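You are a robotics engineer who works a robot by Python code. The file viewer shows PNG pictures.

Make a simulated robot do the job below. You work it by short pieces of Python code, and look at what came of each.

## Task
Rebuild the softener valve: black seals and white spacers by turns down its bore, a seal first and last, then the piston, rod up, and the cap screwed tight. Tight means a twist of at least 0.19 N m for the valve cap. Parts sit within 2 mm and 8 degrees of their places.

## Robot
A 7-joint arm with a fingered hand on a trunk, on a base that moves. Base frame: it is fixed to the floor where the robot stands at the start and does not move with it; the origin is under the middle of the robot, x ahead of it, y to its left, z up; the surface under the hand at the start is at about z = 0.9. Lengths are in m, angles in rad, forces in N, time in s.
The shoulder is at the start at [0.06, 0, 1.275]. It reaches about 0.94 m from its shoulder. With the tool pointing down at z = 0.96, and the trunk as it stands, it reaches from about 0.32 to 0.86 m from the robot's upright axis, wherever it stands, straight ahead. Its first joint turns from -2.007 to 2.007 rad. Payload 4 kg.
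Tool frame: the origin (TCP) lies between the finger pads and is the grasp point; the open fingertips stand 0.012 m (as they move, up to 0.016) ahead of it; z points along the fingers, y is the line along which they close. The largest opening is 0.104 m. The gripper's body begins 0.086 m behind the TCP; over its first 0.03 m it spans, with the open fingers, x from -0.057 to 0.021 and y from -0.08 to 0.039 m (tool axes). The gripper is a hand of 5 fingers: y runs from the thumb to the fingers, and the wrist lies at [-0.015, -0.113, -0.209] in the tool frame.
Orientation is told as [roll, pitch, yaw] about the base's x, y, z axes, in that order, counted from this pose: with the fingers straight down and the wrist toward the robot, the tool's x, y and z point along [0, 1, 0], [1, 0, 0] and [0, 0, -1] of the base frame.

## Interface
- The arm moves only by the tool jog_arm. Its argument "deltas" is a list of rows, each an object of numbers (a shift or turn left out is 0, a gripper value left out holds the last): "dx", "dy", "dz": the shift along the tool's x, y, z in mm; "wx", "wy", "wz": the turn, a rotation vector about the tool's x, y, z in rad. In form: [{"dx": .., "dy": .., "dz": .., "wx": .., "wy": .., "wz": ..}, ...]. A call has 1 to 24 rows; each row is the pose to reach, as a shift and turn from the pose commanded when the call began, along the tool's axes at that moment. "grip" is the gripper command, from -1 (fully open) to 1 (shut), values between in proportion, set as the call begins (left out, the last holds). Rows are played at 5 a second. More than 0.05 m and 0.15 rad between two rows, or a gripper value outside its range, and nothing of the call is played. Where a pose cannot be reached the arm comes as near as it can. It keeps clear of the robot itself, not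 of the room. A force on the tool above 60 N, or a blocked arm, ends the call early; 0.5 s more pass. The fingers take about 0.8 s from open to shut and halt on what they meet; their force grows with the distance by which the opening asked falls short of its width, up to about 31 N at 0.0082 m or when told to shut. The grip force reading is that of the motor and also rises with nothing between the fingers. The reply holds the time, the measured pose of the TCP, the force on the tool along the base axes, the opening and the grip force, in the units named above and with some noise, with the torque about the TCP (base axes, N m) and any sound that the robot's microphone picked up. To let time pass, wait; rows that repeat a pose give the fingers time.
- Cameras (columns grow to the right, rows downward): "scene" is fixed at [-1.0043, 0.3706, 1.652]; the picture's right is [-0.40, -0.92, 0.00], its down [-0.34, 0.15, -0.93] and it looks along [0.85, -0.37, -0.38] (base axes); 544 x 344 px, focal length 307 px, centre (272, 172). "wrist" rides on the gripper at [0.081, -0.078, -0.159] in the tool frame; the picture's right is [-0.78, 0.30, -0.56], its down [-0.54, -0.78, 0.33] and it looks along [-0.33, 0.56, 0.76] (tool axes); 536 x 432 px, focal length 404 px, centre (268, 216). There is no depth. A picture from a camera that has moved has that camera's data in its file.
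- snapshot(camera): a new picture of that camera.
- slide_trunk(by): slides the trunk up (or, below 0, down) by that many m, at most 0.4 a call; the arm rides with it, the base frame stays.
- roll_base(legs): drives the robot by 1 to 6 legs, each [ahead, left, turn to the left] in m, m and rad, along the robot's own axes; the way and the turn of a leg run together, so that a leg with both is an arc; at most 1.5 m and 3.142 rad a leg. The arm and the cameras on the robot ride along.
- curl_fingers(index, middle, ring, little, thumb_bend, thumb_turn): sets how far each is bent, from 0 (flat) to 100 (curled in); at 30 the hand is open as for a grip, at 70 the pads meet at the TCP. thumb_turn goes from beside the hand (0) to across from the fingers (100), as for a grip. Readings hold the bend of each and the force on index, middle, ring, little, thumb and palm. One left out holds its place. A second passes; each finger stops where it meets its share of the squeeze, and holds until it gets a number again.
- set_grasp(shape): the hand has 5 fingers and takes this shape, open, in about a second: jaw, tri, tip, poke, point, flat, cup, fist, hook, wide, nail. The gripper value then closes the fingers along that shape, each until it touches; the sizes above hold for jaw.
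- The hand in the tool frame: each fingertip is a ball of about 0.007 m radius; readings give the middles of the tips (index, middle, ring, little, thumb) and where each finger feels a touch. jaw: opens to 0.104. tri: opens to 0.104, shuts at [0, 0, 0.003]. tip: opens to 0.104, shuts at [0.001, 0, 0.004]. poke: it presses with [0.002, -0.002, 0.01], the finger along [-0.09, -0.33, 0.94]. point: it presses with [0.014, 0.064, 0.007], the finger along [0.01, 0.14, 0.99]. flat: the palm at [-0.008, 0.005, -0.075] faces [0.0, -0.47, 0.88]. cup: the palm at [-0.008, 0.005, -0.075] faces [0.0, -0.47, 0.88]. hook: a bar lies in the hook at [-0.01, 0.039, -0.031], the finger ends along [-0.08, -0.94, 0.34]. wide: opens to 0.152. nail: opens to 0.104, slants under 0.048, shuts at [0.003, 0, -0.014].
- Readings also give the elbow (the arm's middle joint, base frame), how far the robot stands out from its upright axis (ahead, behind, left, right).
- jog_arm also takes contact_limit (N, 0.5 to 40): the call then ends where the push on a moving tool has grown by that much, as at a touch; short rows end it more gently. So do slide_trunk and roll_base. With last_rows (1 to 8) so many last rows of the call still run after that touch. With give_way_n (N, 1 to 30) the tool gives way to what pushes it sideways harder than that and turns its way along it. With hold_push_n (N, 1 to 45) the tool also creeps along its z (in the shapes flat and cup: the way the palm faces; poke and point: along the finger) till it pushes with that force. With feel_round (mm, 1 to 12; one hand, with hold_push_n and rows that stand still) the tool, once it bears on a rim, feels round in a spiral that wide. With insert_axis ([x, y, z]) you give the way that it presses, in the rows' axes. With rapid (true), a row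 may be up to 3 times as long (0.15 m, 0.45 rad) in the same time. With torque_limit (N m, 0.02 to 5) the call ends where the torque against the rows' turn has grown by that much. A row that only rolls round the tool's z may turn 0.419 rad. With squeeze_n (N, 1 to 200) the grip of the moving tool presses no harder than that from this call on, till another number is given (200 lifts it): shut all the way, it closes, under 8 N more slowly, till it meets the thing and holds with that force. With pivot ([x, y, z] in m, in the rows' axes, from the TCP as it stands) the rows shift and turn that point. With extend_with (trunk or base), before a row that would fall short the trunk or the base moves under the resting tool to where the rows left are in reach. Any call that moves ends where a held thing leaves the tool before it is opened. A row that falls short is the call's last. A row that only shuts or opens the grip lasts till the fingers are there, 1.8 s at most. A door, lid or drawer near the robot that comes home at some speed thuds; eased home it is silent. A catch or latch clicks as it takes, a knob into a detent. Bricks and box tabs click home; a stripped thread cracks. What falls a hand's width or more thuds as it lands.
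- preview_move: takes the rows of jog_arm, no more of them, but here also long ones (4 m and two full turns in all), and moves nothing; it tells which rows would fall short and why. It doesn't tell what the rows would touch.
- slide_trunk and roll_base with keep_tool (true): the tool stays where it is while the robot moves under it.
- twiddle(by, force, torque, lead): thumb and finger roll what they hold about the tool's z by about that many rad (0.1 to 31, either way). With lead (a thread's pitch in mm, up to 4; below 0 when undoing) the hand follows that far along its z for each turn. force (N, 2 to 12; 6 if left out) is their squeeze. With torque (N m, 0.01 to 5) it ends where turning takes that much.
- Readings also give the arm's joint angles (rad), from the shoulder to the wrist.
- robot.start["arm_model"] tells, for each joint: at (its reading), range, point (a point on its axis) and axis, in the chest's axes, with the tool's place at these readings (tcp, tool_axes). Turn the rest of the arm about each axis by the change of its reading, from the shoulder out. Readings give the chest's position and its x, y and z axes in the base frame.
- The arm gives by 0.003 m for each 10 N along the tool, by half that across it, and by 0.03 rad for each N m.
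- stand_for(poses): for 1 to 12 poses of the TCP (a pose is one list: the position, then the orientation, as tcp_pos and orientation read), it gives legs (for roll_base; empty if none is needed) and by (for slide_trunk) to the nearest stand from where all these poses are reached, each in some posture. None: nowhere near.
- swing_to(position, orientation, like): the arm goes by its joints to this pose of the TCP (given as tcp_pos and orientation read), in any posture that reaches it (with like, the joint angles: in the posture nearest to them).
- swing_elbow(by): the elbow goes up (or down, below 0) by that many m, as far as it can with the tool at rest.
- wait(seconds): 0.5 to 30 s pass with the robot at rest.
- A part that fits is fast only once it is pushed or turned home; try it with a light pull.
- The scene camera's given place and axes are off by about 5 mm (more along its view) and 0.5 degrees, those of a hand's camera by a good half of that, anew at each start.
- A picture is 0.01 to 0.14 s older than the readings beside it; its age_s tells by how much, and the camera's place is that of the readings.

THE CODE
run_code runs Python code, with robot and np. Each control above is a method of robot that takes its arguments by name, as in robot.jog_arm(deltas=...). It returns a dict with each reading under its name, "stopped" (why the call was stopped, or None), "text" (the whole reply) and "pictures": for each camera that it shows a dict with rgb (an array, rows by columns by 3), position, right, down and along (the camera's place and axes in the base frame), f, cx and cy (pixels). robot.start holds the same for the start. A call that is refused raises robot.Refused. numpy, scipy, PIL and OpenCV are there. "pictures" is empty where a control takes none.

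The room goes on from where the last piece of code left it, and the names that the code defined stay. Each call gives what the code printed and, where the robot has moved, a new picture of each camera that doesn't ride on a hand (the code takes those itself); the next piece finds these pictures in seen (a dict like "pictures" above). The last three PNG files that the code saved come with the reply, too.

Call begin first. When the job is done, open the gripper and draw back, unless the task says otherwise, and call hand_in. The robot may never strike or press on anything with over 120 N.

Request:
begin()

```text
The code runs in /workdir/runs/start0.
clock: 0.0
tcp_pos: [0.5951, -0.0037, 1.217]
orientation: [-0.003, 0.001, -0.002]
wrist_force: [0.2, 0.0, 0.2]
moment: [0.02, 0.0, 0.03]
width: 0.1035
grasp_force: 0.0
shape: jaw
bend: [30.0, 30.0, 30.0, 30.0, 30.0, 97.0]
finger forces: [0.1, 0.0, 0.1, 0.0, 0.0, 0.0]
fingertips: [[0.006, 0.0584, 0.0039], [-0.0108, 0.0595, 0.0032], [-0.0273, 0.0583, -0.0007], [-0.0433, 0.0567, -0.0188], [-0.0001, -0.0584, 0.0018]]
joint angles: [-0.283, 0.37, -0.405, 1.754, 0.428, 0.426, -0.384]
elbow: [0.182, 0.0343, 1.6002]
trunk travel left (down, up): [-0.855, 0.135]
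robot x, y, heading: [0.0003, 0.0018, -0.003]
stands out: [0.672, 0.276, 0.276, 0.276]
chest position: [0.0019, 0.0014, 1.2741]
chest axes: [[1.0, 0.0, -0.0014], [0.0, 1.0, -0.0007], [0.0014, 0.0007, 1.0]]
at 0 s; pictures: scene
```

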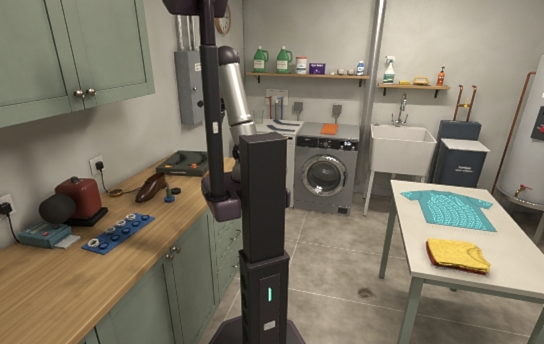

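```python
from PIL import Image
import json
print({k:v for k,v in robot.start.items() if k not in('pictures',)})
def save(p,name,scale=2):
    im=Image.fromarray(p['rgb']); im=im.resize((im.width*scale,im.height*scale),Image.LANCZOS); im.save(name)
r=robot.snapshot(camera='wrist'); print(r.keys()); w=r['pictures']['wrist']; save(w,'w.png')
print({k:v for k,v in w.items() if k!='rgb'})
r=robot.snapshot(camera='scene'); s=r['pictures']['scene']; save(s,'s.png',3)
print({k:v for k,v in s.items() if k!='rgb'})
```

```text
{'stopped': None, 'text': 'clock: 0.0\ntcp_pos: [0.5951, -0.0037, 1.217]\norientation: [-0.003, 0.001, -0.002]\nwrist_force: [0.2, 0.0, 0.2]\nmoment: [0.02, 0.0, 0.03]\nwidth: 0.1035\ngrasp_force: 0.0\nshape: jaw\nbend: [30.0, 30.0, 30.0, 30.0, 30.0, 97.0]\nfinger forces: [0.1, 0.0, 0.1, 0.0, 0.0, 0.0]\nfingertips: [[0.006, 0.0584, 0.0039], [-0.0108, 0.0595, 0.0032], [-0.0273, 0.0583, -0.0007], [-0.0433, 0.0567, -0.0188], [-0.0001, -0.0584, 0.0018]]\njoint angles: [-0.283, 0.37, -0.405, 1.754, 0.428, 0.426, -0.384]\nelbow: [0.182, 0.0343, 1.6002]\ntrunk travel left (down, up): [-0.855, 0.135]\nrobot x, y, heading: [0.0003, 0.0018, -0.003]\nstands out: [0.672, 0.276, 0.276, 0.276]\nchest position: [0.0019, 0.0014, 1.2741]\nchest axes: [[1.0, 0.0, -0.0014], [0.0, 1.0, -0.0007], [0.0014, 0.0007, 1.0]]', 'clock': 0.0, 'tcp_pos': [0.5951, -0.0037, 1.217], 'orientation': [-0.003, 0.001, -0.002], 'wrist_force': [0.2, 0.0, 0.2], 'moment': [0.02, 0.0, 0.03], 'width': 0.1035, 'grasp_force': 0.0, 'shape': 'jaw', 'bend': [30.0, 30.0, 30.0, 30.0, 30.0, 97.0], 'finger forces': [0.1, 0.0, 0.1, 0.0, 0.0, 0.0], 'fingertips': [[0.006, 0.0584, 0.0039], [-0.0108, 0.0595, 0.0032], [-0.0273, 0.0583, -0.0007], [-0.0433, 0.0567, -0.0188], [-0.0001, -0.0584, 0.0018]], 'joint angles':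 [-0.283, 0.37, -0.405, 1.754, 0.428, 0.426, -0.384], 'elbow': [0.182, 0.0343, 1.6002], 'trunk travel left (down, up)': [-0.855, 0.135], 'robot x, y, heading': [0.0003, 0.0018, -0.003], 'stands out': [0.672, 0.276, 0.276, 0.276], 'chest position': [0.0019, 0.0014, 1.2741], 'chest axes': [[1.0, 0.0, -0.0014], [0.0, 1.0, -0.0007], [0.0014, 0.0007, 1.0]], 'arm_model': {'at': [-0.28257, 0.37018, -0.40579, 1.75336, 0.42708, 0.42638, -0.3838], 'range': [[-1.95477, 1.95477], [-0.31416, 2.70526], [-2.56563, 2.56563], [0.03491, 2.6529], [-2.86234, 2.86234], [-2.00713, 2.00713], [-3.00197, 3.00197]], 'point': [[0.0584, -0.0008, -0.0998], [0.0583, -0.0009, 0.0002], [0.0946, 0.0096, 0.0981], [0.1794, 0.0342, 0.3267], [0.2752, 0.0167, 0.2712], [0.4786, -0.0204, 0.1534], [0.5208, -0.0204, 0.0975]], 'axis': [[0.0014, 0.0007, -1.0], [-0.2788, 0.9603, 0.0003], [0.3462, 0.1002, 0.9328], [0.0974, 0.9851, -0.142], [0.8547, -0.1558, -0.4951], [0.2998, 0.9269, 0.2258], [0.603, -0.0007, -0.7977]], 'slides': [False, False, False, False, False, False, False], 'tcp': [0.5924, -0.0055, -0.0557], 'tool_axes': [[0.0012, 1.0, 0.0], [1.0, -0.0012, 0.0015], [0.0015, 0.0, -1.0]]}}
dict_keys(['stopped', 'text', 'taken', 'pictures'])
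{'position': array([0.518 , 0.0769, 1.3763]), 'right': array([ 0.2956, -0.7761,  0.557 ]), 'down': array([-0.7779, -0.5341, -0.3312]), 'along': array([ 0.5545, -0.3353, -0.7616]), 'f': 403.9, 'cx': 268.0, 'cy': 216.0, 'age_s': 0.029}
{'position': array([-1.0043,  0.3706,  1.652 ]), 'right': array([-0.4012, -0.916 ,  0.    ]), 'down': array([-0.3446,  0.1509, -0.9265]), 'along': array([ 0.8487, -0.3717, -0.3762]), 'f': 307.0, 'cx': 272.0, 'cy': 172.0, 'age_s': 0.044}
at 0 s; pictures: w.png, s.png
```

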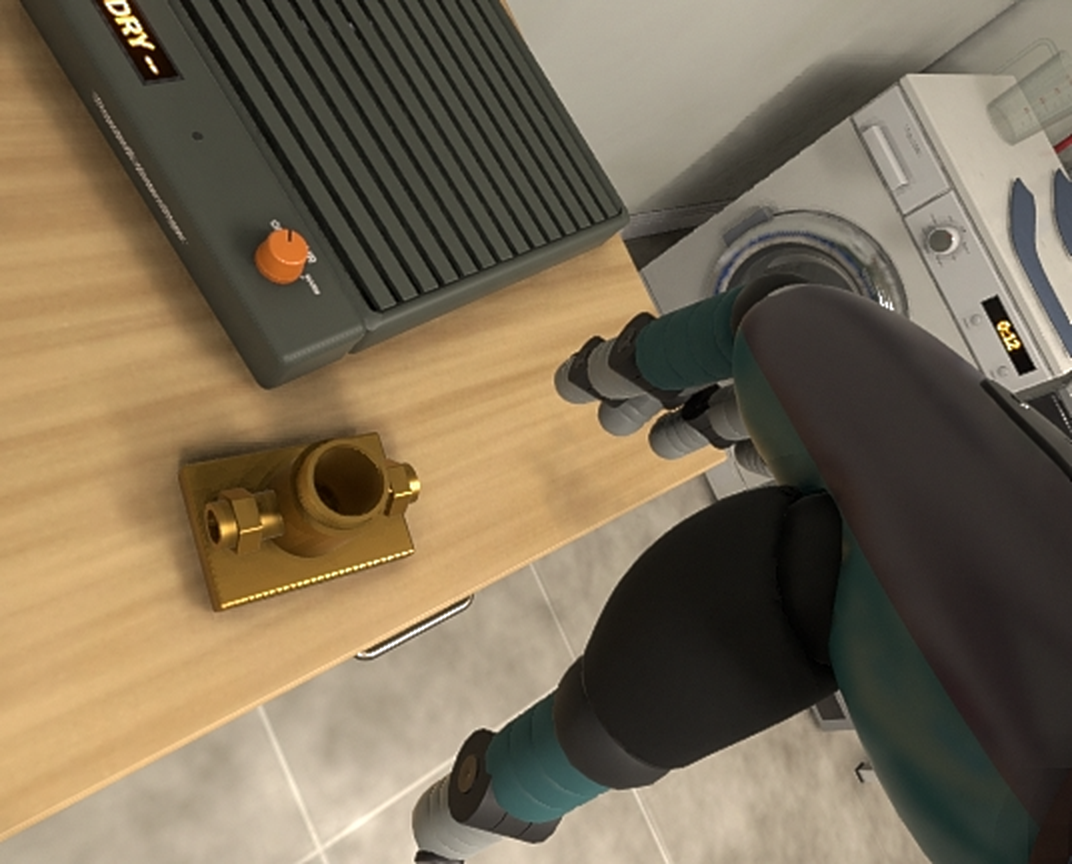

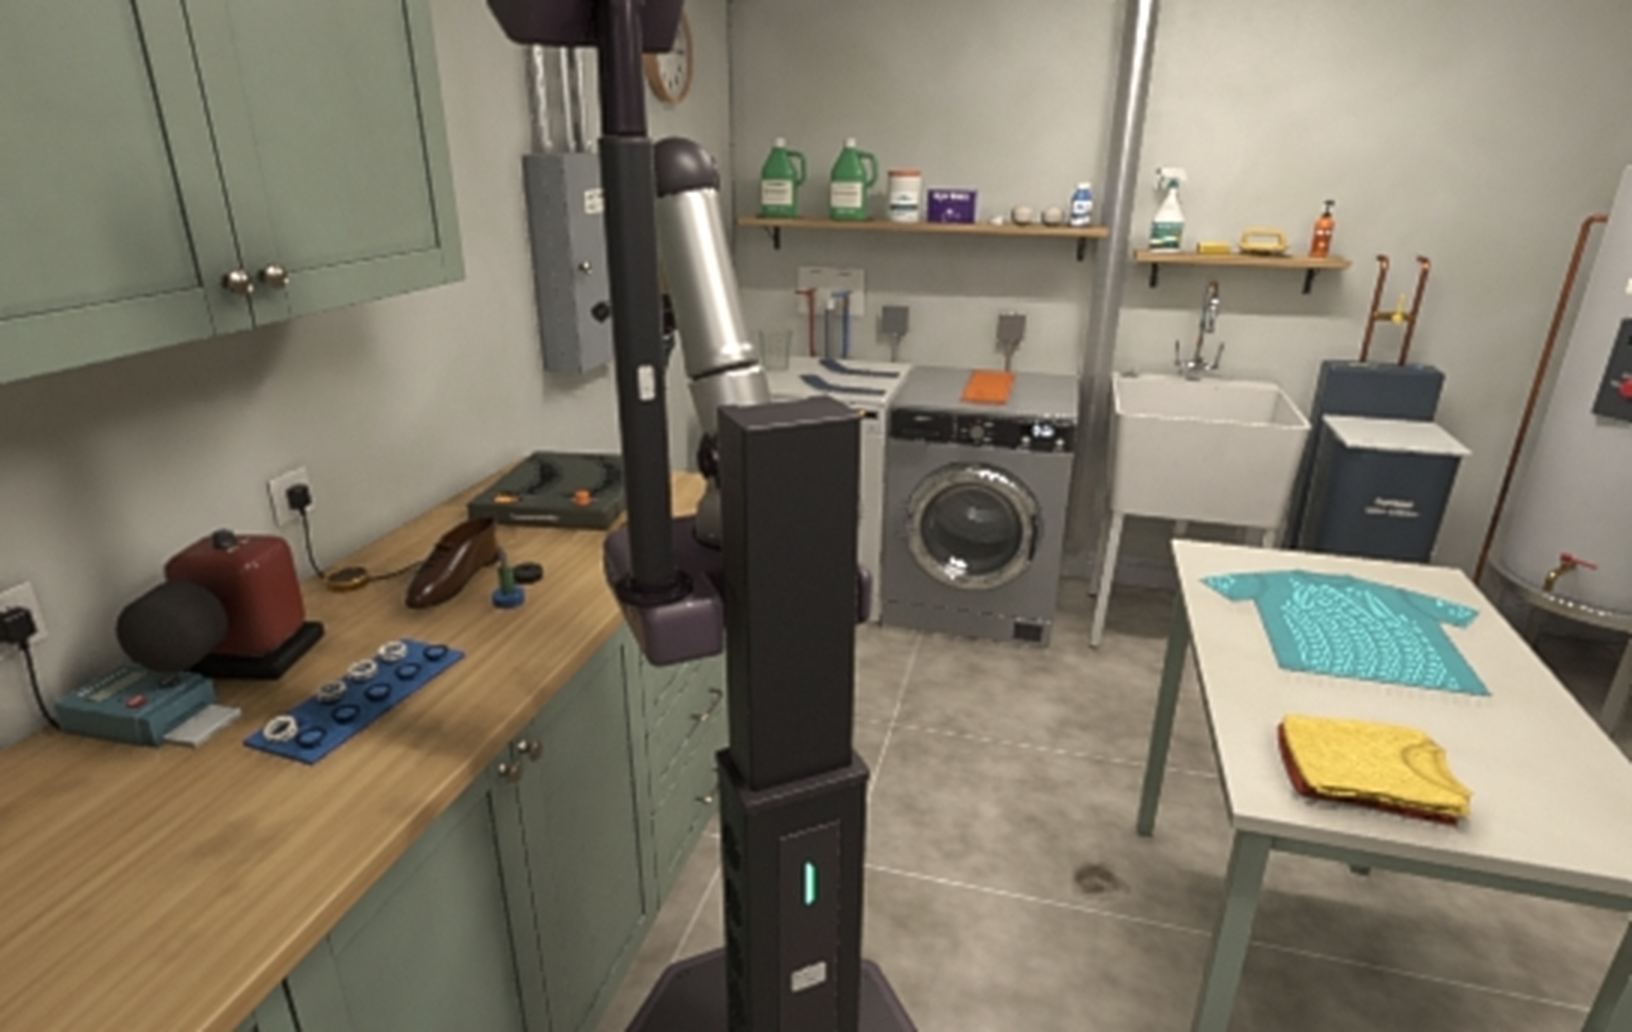

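```python
from scipy.spatial.transform import Rotation as Rot
import cv2
R0=np.array([[0,1,0],[1,0,0],[0,0,-1.]]).T
def Rof(o): return Rot.from_euler('xyz',o).as_matrix()@R0
def oof(R): return Rot.from_matrix(R@R0.T).as_euler('xyz')
def ray(p,u,v):
    d=np.array(p['along'])+np.array(p['right'])*(u-p['cx'])/p['f']+np.array(p['down'])*(v-p['cy'])/p['f']
    return np.array(p['position']),d/np.linalg.norm(d)
def onz(p,u,v,z):
    o,d=ray(p,u,v); return o+d*(z-o[2])/d[2]
def proj(p,X):
    d=np.array(X)-p['position']; z=d@p['along']
    return np.stack([p['cx']+p['f']*(d@p['right'])/z,p['cy']+p['f']*(d@p['down'])/z],-1)
np.set_printoptions(precision=4,suppress=True)
for n,(u,v) in dict(mat1=(247,742),mat2=(310,764),mat3=(465,653),mat4=(410,640),piston=(508,600),cap=(527,574),shoe1=(415,603),shoe2=(490,540),edge1=(280,980),edge2=(620,620),wall1=(0,750),wall2=(470,490),red=(300,660)).items():
    print(n,onz(s,u/3,v/3,0.9))
for n,(u,v) in dict(b1=(182,465),b2=(218,608),b3=(413,552),b4=(380,433),e1=(0,835),e2=(722,460),e3=(620,235),dry=(270,388)).items():
    print(n,onz(w,u/2,v/2,0.9))
im=Image.fromarray(s['rgb']).crop((60,150,220,270)).resize((1280,960),Image.BICUBIC); im.save('s.png')
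```

```text
mat1 [0.2566 0.6587 0.9   ]
mat2 [0.1691 0.5775 0.9   ]
mat3 [0.386  0.3704 0.9   ]
mat4 [0.4656 0.4493 0.9   ]
piston [0.5487 0.2864 0.9   ]
cap [0.6447 0.2412 0.9   ]
shoe1 [0.6025 0.4377 0.9   ]
shoe2 [0.8398 0.2888 0.9   ]
edge1 [-0.1938  0.5824  0.9   ]
edge2 [0.3957 0.1208 0.9   ]
wall1 [0.3686 0.9586 0.9   ]
wall2 [1.1637 0.3022 0.9   ]
red [0.4672 0.6089 0.9   ]
b1 [0.7017 0.069  0.9   ]
b2 [0.6395 0.0108 0.9   ]
b3 [ 0.7275 -0.0808  0.9   ]
b4 [ 0.7899 -0.025   0.9   ]
e1 [0.5071 0.045  0.9   ]
e2 [ 0.9579 -0.3164  0.9   ]
e3 [ 1.1106 -0.1416  0.9   ]
dry [0.7747 0.0509 0.9   ]
at 0 s; pictures: s.png
```

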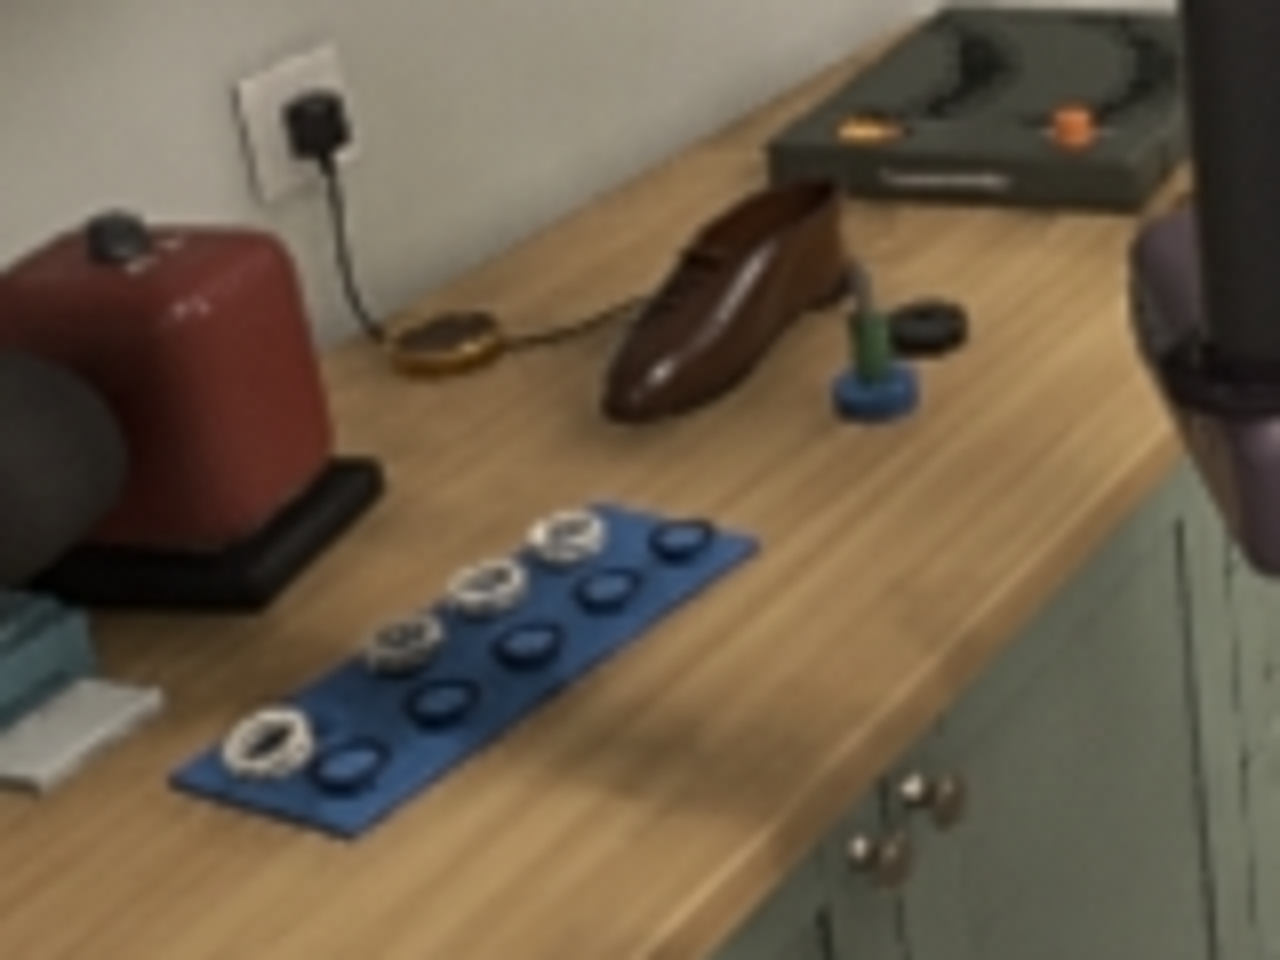

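```python
import pickle,os
# cabinet corner estimate
o,d=ray(s,465/3,278/3)
N=np.array([0.625,0.78,0]);A=np.array([0.78,-0.625,0])
for nn in (0.6,0.65,0.7):
    X=o+d*(nn-o@N)/(d@N); print(nn,X,X@A)
last=dict(robot.start)
def upd(r):
    global last
    if 'tcp_pos' in r: last=r
    return r
def pose(): return np.array(last['tcp_pos']),Rof(last['orientation'])
def brief(r=None):
    r=r or last
    print('t',r['clock'],'pos',r['tcp_pos'],'ori',r['orientation'],'F',r['wrist_force'],'M',r['moment'],'w',r['width'],'gf',r['grasp_force'],'ff',r['finger forces'],'stop',r['stopped'])
def rows_to(p1,R1,step=0.03,astep=0.1,p0=None,Ra=None):
    if p0 is None: p0,Ra=pose()
    dp=Ra.T@(np.array(p1)-p0); w=Rot.from_matrix(Ra.T@R1).as_rotvec()
    n=int(max(1,np.ceil(np.linalg.norm(dp)/step),np.ceil(np.linalg.norm(w)/astep)))
    return [dict(dx=dp[0]*1000*k/n,dy=dp[1]*1000*k/n,dz=dp[2]*1000*k/n,wx=w[0]*k/n,wy=w[1]*k/n,wz=w[2]*k/n) for k in range(1,n+1)]
def goto(p1,R1=None,step=0.03,astep=0.1,**kw):
    if R1 is None: R1=pose()[1]
    while True:
        rows=rows_to(p1,R1,step,astep)
        r=upd(robot.jog_arm(deltas=rows[:24],**kw))
        if r['stopped'] or len(rows)<=24: break
    if r['stopped']: print('STOPPED',r['stopped'])
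    return r
shots=[]
def shot(name=None,scale=2):
    r=robot.snapshot(camera='wrist'); p=r['pictures']['wrist']; p=dict(p)
    p['tcp'],p['R']=pose(); p['joints']=last['joint angles']
    shots.append(p)
    if name: save(p,name,scale)
    print('shot',len(shots)-1)
    return p
shots.append(dict(w,tcp=pose()[0],R=pose()[1]))
r=goto([0.52,0.25,1.17],Rof([0,0,0.45])); print(r['text'])
shot('a.png')
```

```text
0.6 [0.6114 0.2793 1.4494] 0.3022821792113287
0.65 [0.6974 0.2745 1.4386] 0.3724523162696006
0.7 [0.7835 0.2696 1.4278] 0.4426224533278719
clock: 3.1
tcp_pos: [0.5176, 0.249, 1.1716]
orientation: [0.001, -0.003, 0.445]
wrist_force: [-0.2, 0.1, 0.0]
moment: [-0.01, -0.06, 0.04]
width: 0.1035
grasp_force: 0.1
shape: jaw
bend: [30.0, 30.0, 30.0, 30.0, 30.0, 97.0]
finger forces: [0.0, 0.0, 0.1, 0.0, 0.1, 0.0]
fingertips: [[0.006, 0.0584, 0.0039], [-0.0108, 0.0595, 0.0032], [-0.0273, 0.0583, -0.0007], [-0.0433, 0.0567, -0.0188], [-0.0001, -0.0584, 0.0018]]
joint angles: [-0.686, 0.393, -0.258, 1.859, 0.304, 0.262, -0.234]
elbow: [0.1661, 0.0852, 1.6015]
joints allow a turn about the tool's z of: [3.142, -3.316]
trunk travel left (down, up): [-0.855, 0.135]
robot x, y, heading: [0.0003, 0.0018, -0.003]
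stands out: [0.598, 0.276, 0.289, 0.276]
chest position: [0.0013, 0.002, 1.2741]
chest axes: [[1.0, 0.0, -0.0011], [0.0, 1.0, -0.0013], [0.0011, 0.0013, 1.0]]
shot 1
at 3 s; pictures: scene, a.png
```

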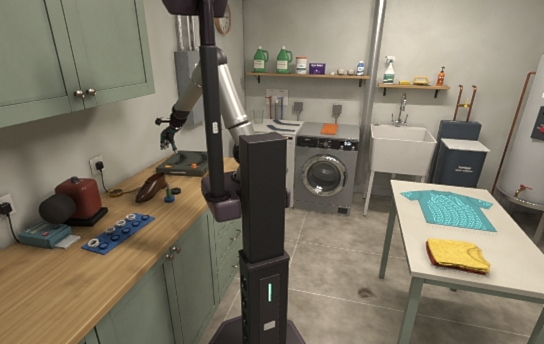

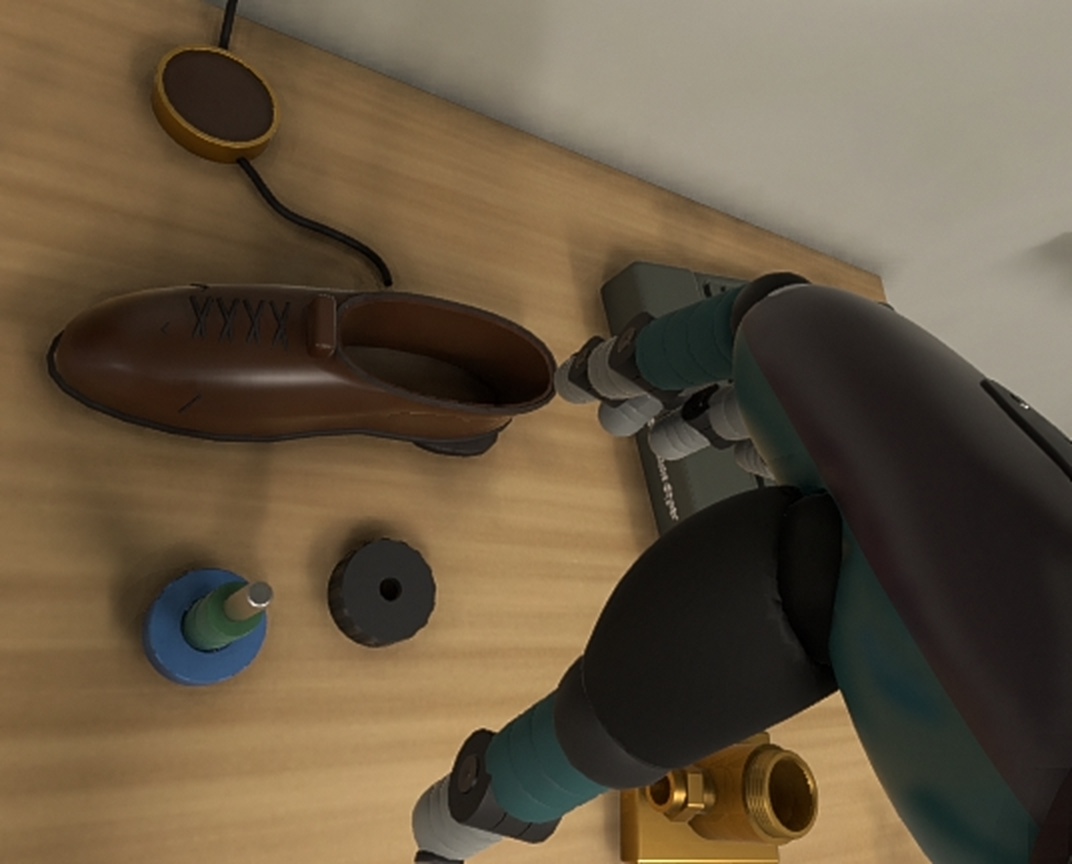

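```python
r=goto([0.30,0.42,1.12],Rof([0,0,0.9])); brief()
shot('a.png')
r=goto([0.19,0.52,1.08],Rof([0,0,1.1])); brief()
shot('b.png')
```

```text
t 5.6 pos [0.2993, 0.4194, 1.1205] ori [-0.003, 0.001, 0.907] F [0.0, -0.4, -0.1] M [0.02, -0.01, -0.01] w 0.1035 gf 0.0 ff [0.0, 0.0, 0.1, 0.1, 0.0, 0.0] stop None
shot 2
t 8.1 pos [0.1913, 0.5211, 1.08] ori [0.0, 0.003, 1.096] F [0.7, -0.3, 0.4] M [0.0, 0.0, 0.04] w 0.1035 gf 0.0 ff [0.0, 0.1, 0.0, 0.1, 0.1, 0.0] stop None
shot 3
at 8 s; pictures: scene, a.png, b.png
```

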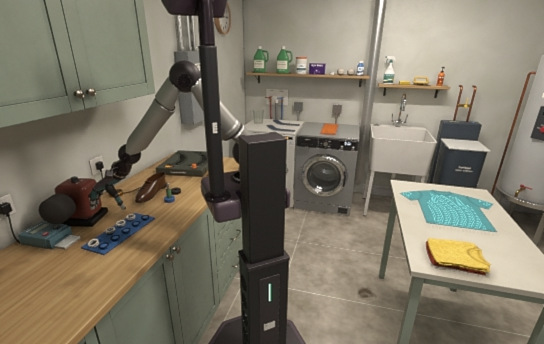

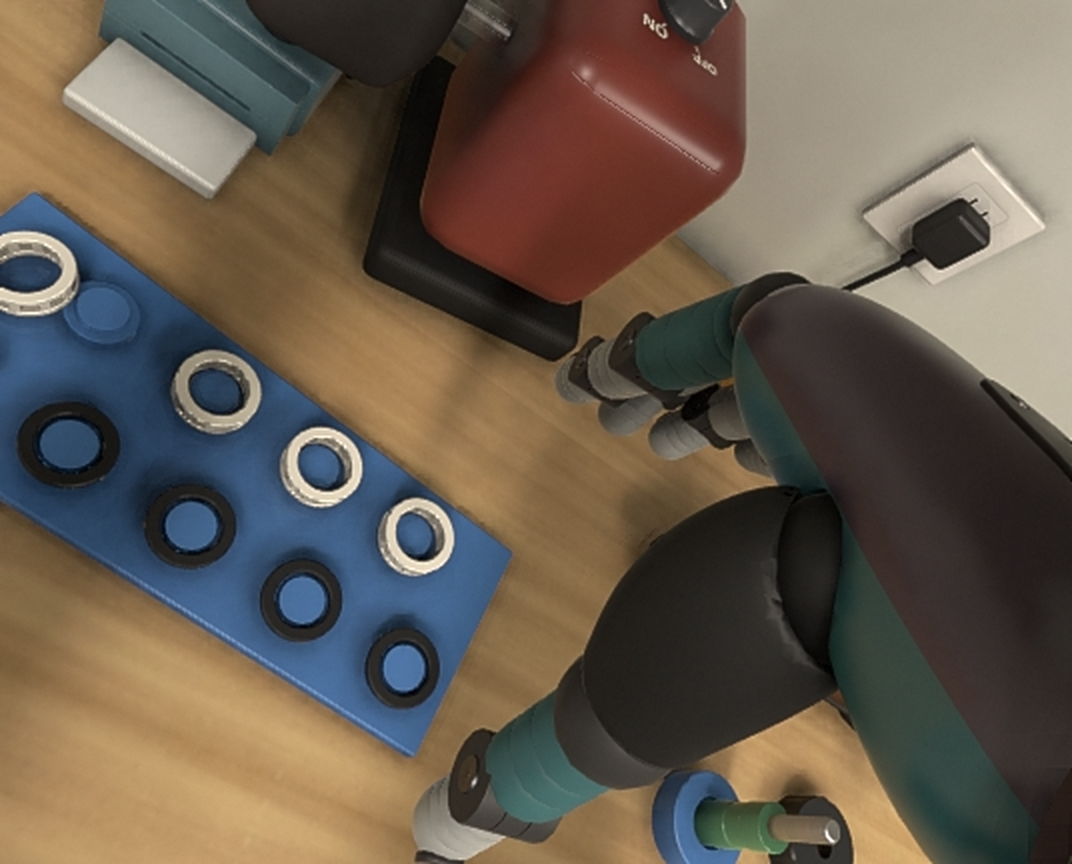

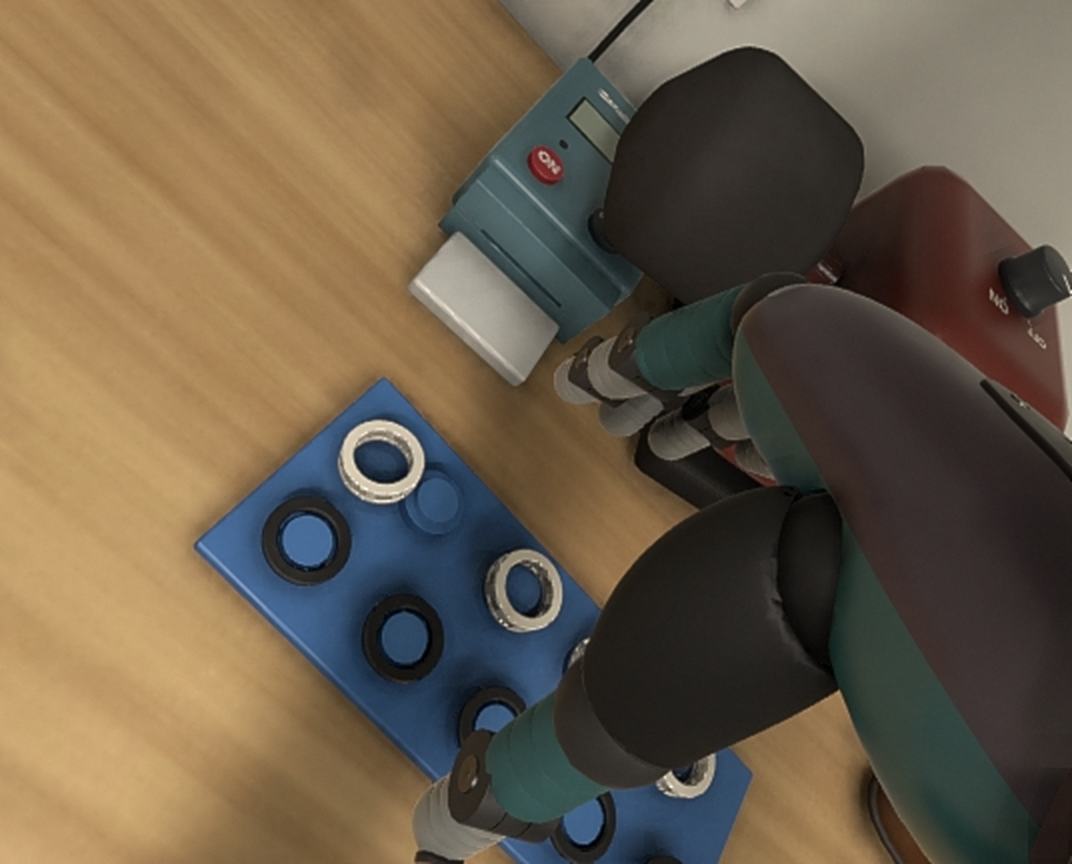

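```python
def crop(p,box,name,k=6):
    im=Image.fromarray(p['rgb']).crop(box); im=im.resize((im.width*k,im.height*k),Image.BICUBIC); im.save(name)
r=goto([0.22,0.53,1.0],Rof([0,0,1.1])); brief()
shot('a.png')
r=goto([0.33,0.42,1.0],Rof([0,0,0.9])); brief()
shot('b.png')
r=goto([0.40,0.36,1.03],Rof([0,0,1.2])); brief()
shot('c.png')
```

```text
t 9.2 pos [0.2195, 0.5299, 1.0007] ori [0.0, -0.002, 1.106] F [0.0, 0.4, -0.1] M [-0.03, 0.05, -0.03] w 0.1037 gf 0.0 ff [0.0, 0.0, 0.0, 0.0, 0.1, 0.1] stop None
shot 4
t 11.0 pos [0.3311, 0.4182, 0.9999] ori [0.005, -0.002, 0.894] F [-0.4, -0.6, 1.6] M [0.01, 0.01, 0.0] w 0.1037 gf 0.1 ff [0.0, 0.0, 0.1, 0.0, 0.0, 0.0] stop None
shot 5
t 13.2 pos [0.4009, 0.3625, 1.0295] ori [0.001, 0.005, 1.198] F [-0.4, -0.4, 0.2] M [-0.04, 0.0, 0.01] w 0.1037 gf 0.0 ff [0.1, 0.0, 0.0, 0.0, 0.1, 0.0] stop None
shot 6
at 13 s; pictures: scene, a.png, b.png, c.png
```

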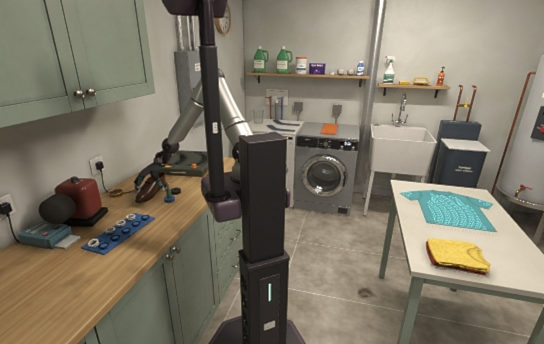

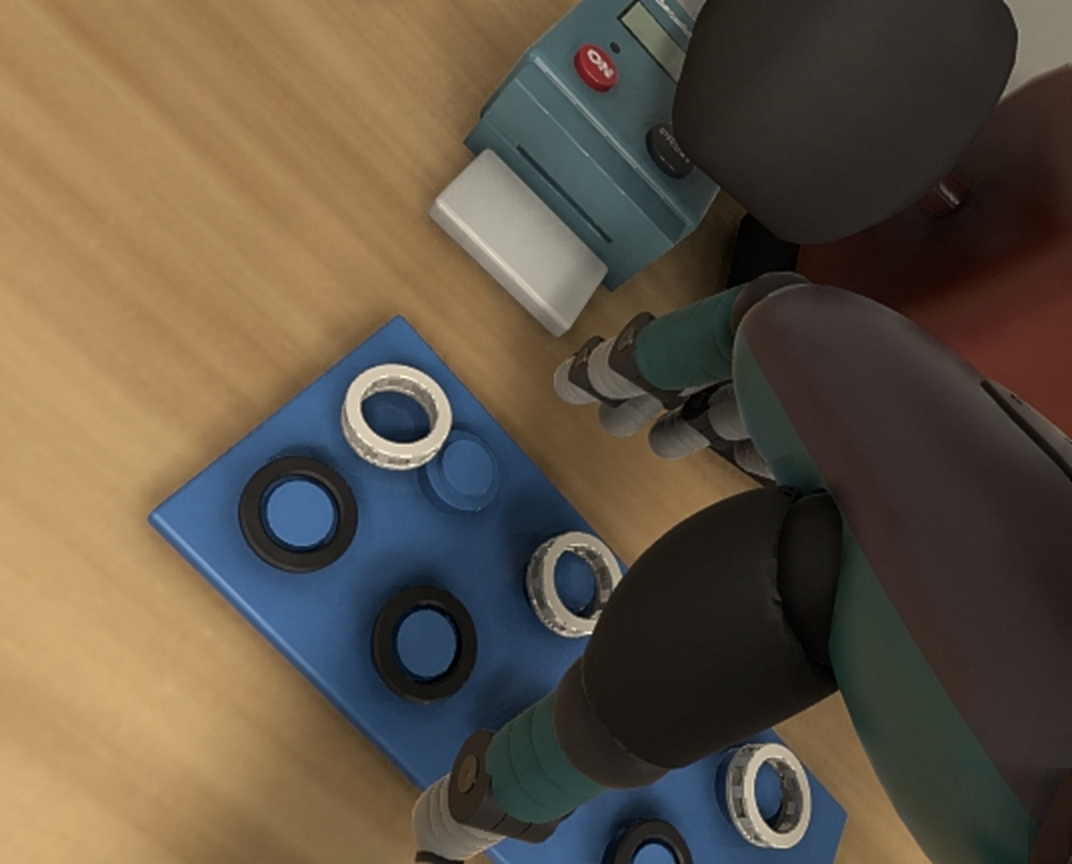

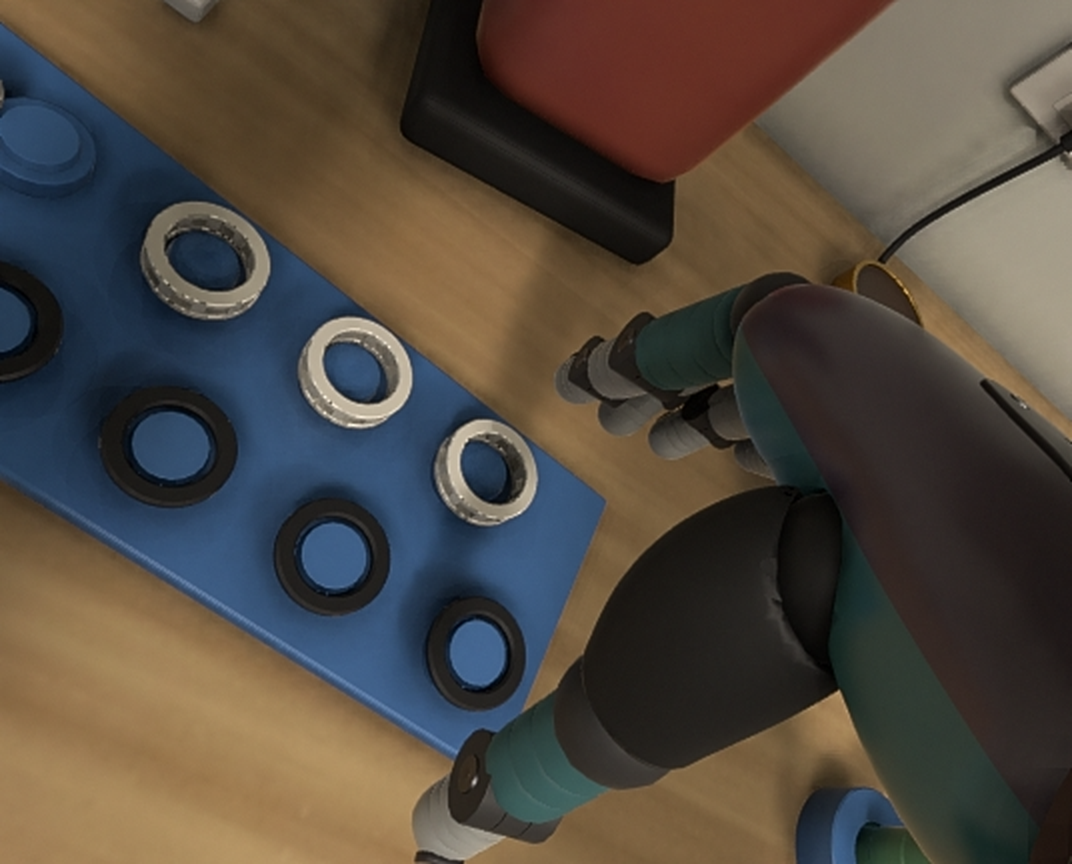

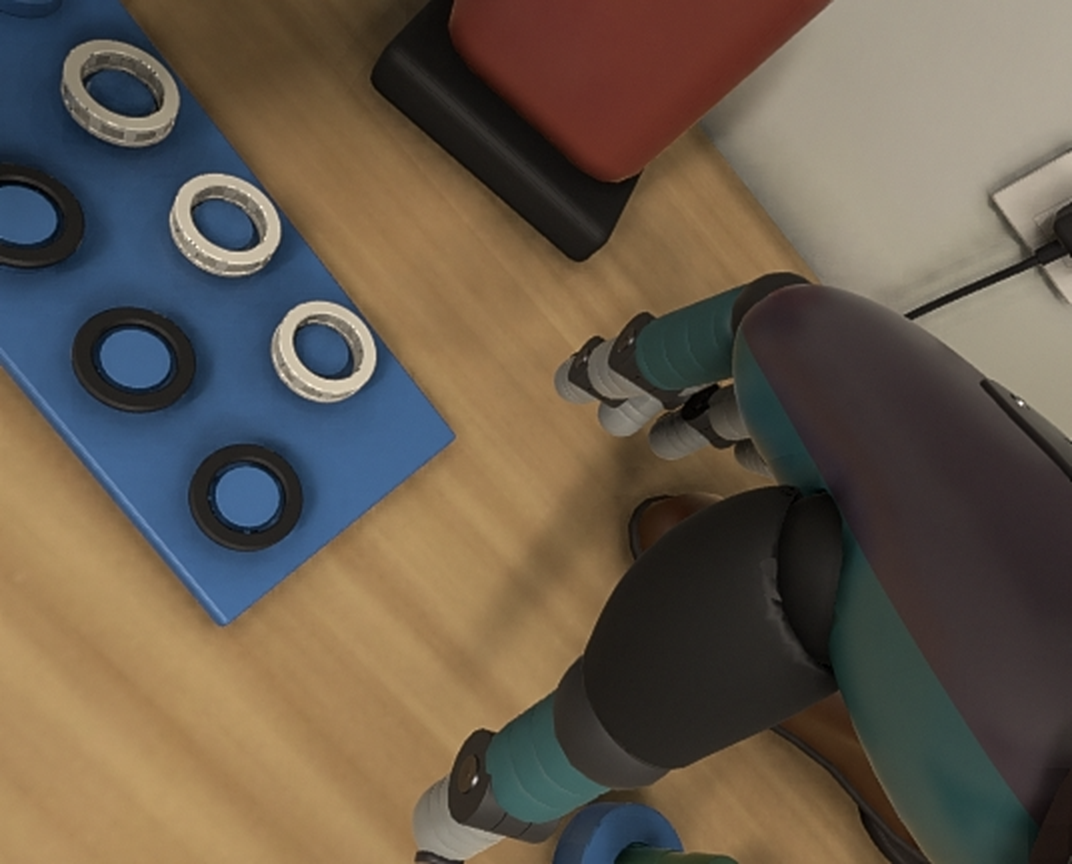

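```python
r=goto([0.42,0.33,1.09],Rof([0,0,0.8])); 
r=goto([0.53,0.24,1.06],Rof([0,0,0.5])); brief()
shot('a.png')
r=goto([0.68,-0.02,1.09],Rof([0,0,0.1])); brief()
shot('b.png')
r=goto([0.70,-0.08,1.06],Rof([0,0,0.5])); brief()
shot('c.png')
```

```text
t 16.3 pos [0.5283, 0.2406, 1.0567] ori [0.003, 0.002, 0.499] F [-0.9, 0.4, -0.4] M [-0.03, 0.01, -0.03] w 0.1037 gf 0.1 ff [0.1, 0.1, 0.1, 0.0, 0.0, 0.0] stop None
shot 7
t 19.1 pos [0.6808, -0.0215, 1.0903] ori [0.006, 0.001, 0.105] F [-0.7, -0.5, 0.0] M [0.01, 0.0, 0.01] w 0.1037 gf 0.1 ff [0.0, 0.0, 0.1, 0.1, 0.1, 0.1] stop None
shot 8
t 21.3 pos [0.6997, -0.0802, 1.0615] ori [-0.006, 0.002, 0.496] F [0.3, 0.4, -0.5] M [0.03, 0.0, -0.02] w 0.1037 gf 0.1 ff [0.1, 0.0, 0.0, 0.0, 0.1, 0.0] stop None
shot 9
at 21 s; pictures: scene, a.png, b.png, c.png
```

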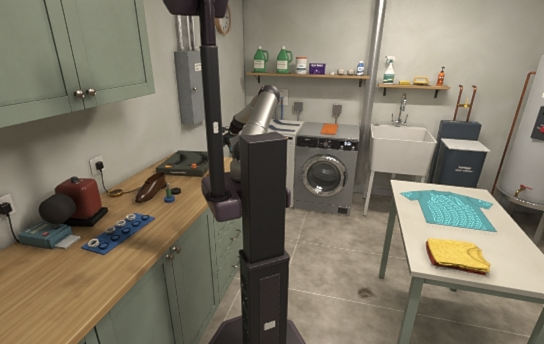

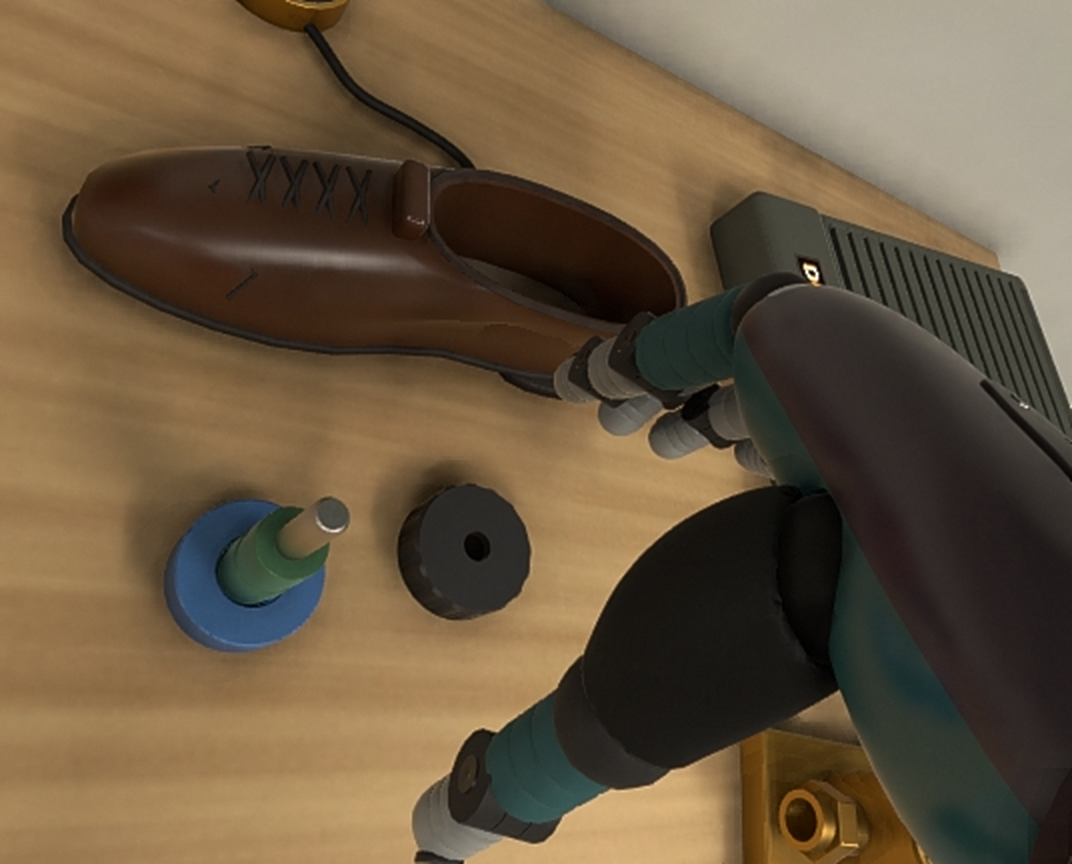

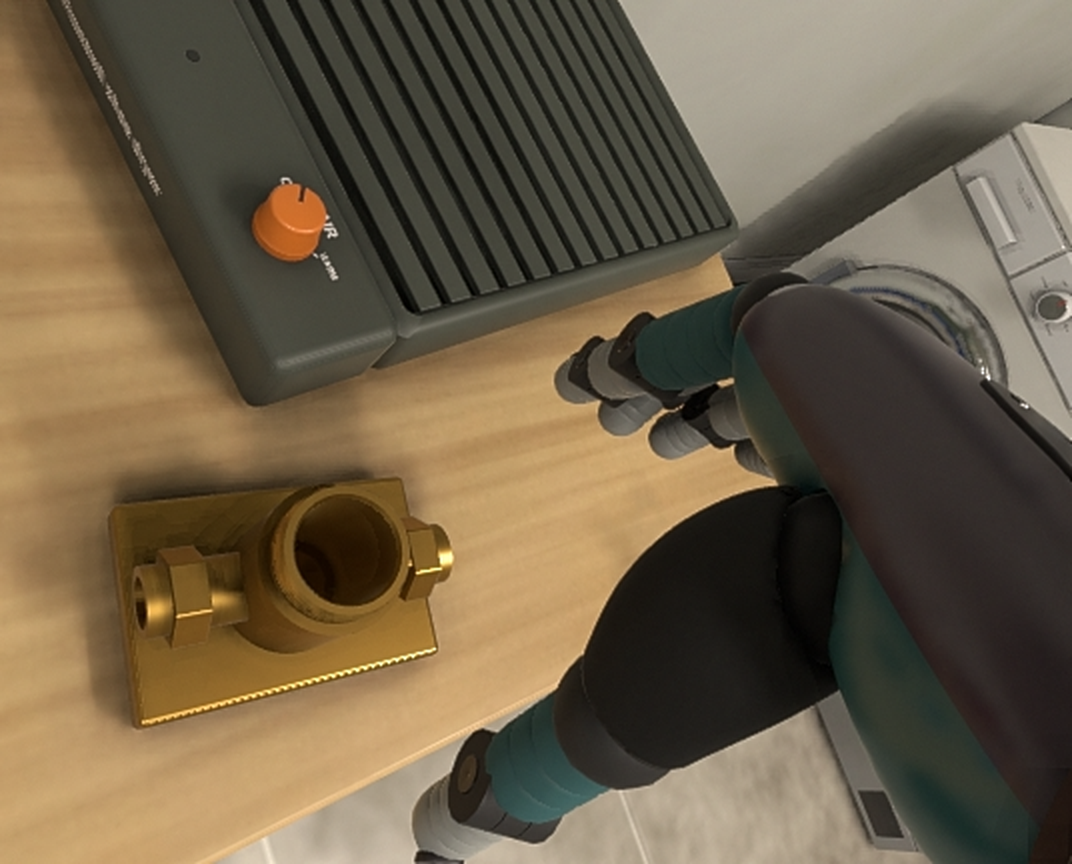

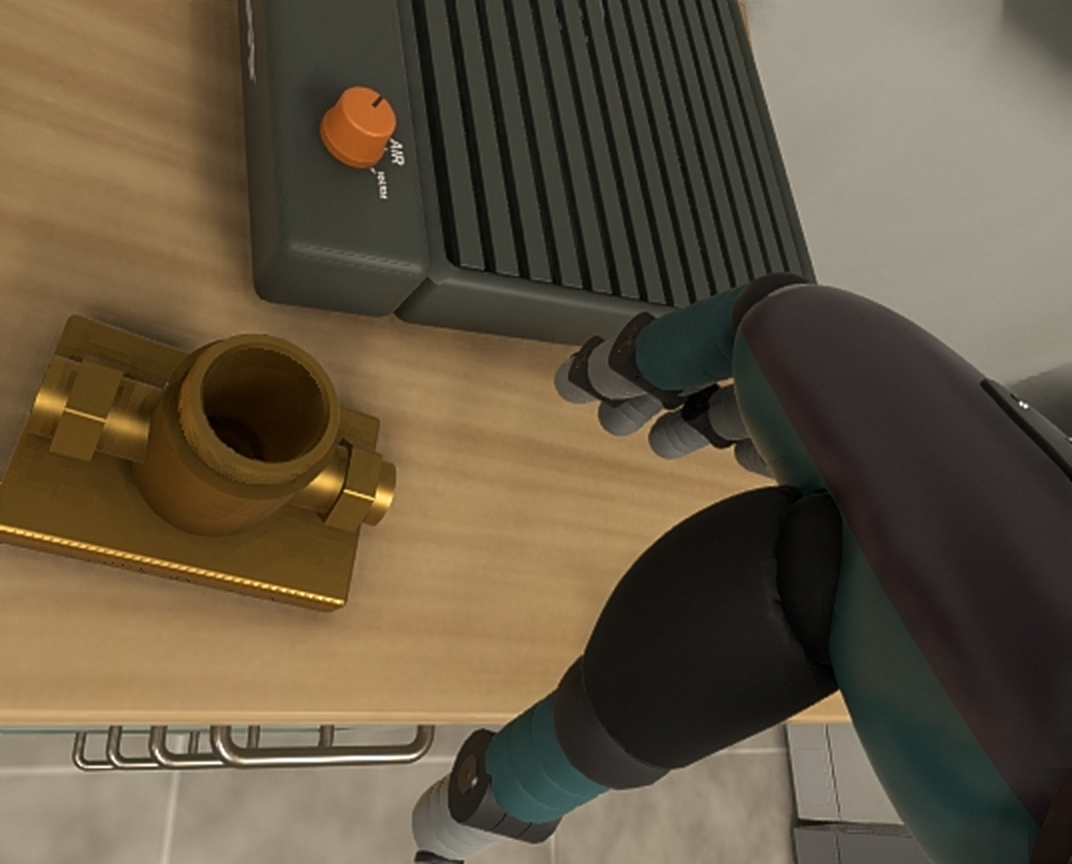

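```python
def tri(obs):
    Am=np.zeros((3,3));b=np.zeros(3)
    for p,u,v in obs:
        o,d=ray(p,u,v);M=np.eye(3)-np.outer(d,d);Am+=M;b+=M@o
    X=np.linalg.solve(Am,b)
    return X,[np.round(proj(p,X)-[u,v],1) for p,u,v in obs]
V,e=tri([(shots[0],349/2,480/2),(shots[8],348/2,549/2),(shots[9],265/2,403/2),(shots[1],790/2,793/2)]);print(V,e)
camT=np.array([0.081,-0.078,-0.159]);alT=np.array([-0.33,0.56,0.76]);alT/=np.linalg.norm(alT)
def tilted(yaw,ang):
    ax=np.cross(alT,[0,0,1]);ax/=np.linalg.norm(ax)
    return Rof([0,0,yaw])@Rot.from_rotvec(ax*ang).as_matrix()
for yaw,ang,h in ((0.3,0.4,0.23),):
    Rr=tilted(yaw,ang); pc=V+[0,0,h]; pt=pc-Rr@camT; print(pt,oof(Rr))
    print(robot.preview_move(deltas=rows_to(pt,Rr))['text'])
```

```text
[ 0.7076 -0.0018  0.9821] [array([-2.4, -0.5]), array([ 0.2, -2. ]), array([3.1, 0.2]), array([0.2, 2.6])]
[ 0.7374 -0.0399  1.0234] [0.2114 0.3421 0.3367]
every row is in reach
fingertips at the last pose, as now bent (base frame): [[0.786, -0.016, 1.002], [0.791, -0.031, 0.997], [0.797, -0.048, 0.998], [0.806, -0.064, 1.013], [0.684, -0.058, 1.041]]
at 21 s; pictures: scene
```

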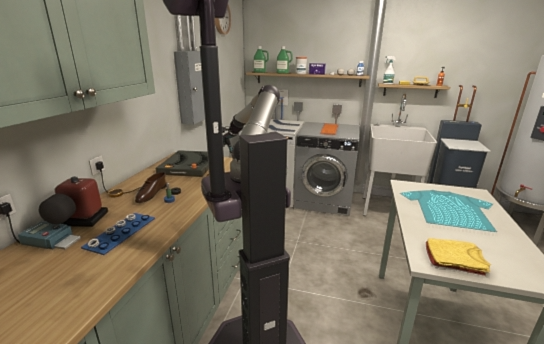

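```python
def view(target,yaw,ang,h,off=(0,0,0),name=None):
    Rr=tilted(yaw,ang); pc=np.array(target)+[0,0,h]+np.array(off); pt=pc-Rr@camT
    goto(pt,Rr); upd(robot.wait(seconds=0.5)); brief(); return shot(name)
p=view(V,0.3,0.4,0.25,name='a.png')
p=view(V,-0.5,0.4,0.27,name='b.png')
p=view(V,0.9,0.3,0.26,off=(-0.02,-0.03,0),name='c.png')
```

```text
t 23.3 pos [0.7386, -0.0386, 1.0417] ori [0.213, 0.337, 0.34] F [0.4, 0.8, 0.7] M [0.0, 0.02, 0.03] w 0.1037 gf 0.1 ff [0.0, 0.1, 0.0, 0.0, 0.1, 0.1] stop None
shot 10
t 26.1 pos [0.7001, -0.0504, 1.0654] ori [0.213, 0.345, -0.466] F [-0.2, -0.2, -0.3] M [-0.01, -0.02, 0.0] w 0.1037 gf 0.0 ff [0.0, 0.0, 0.1, 0.0, 0.0, 0.0] stop None
shot 11
t 30.1 pos [0.7504, -0.0391, 1.0579] ori [0.151, 0.264, 0.914] F [0.3, 0.5, -0.4] M [-0.01, -0.01, 0.01] w 0.1037 gf 0.1 ff [0.0, 0.0, 0.0, 0.0, 0.0, 0.0] stop None
shot 12
at 30 s; pictures: scene, a.png, b.png, c.png
```

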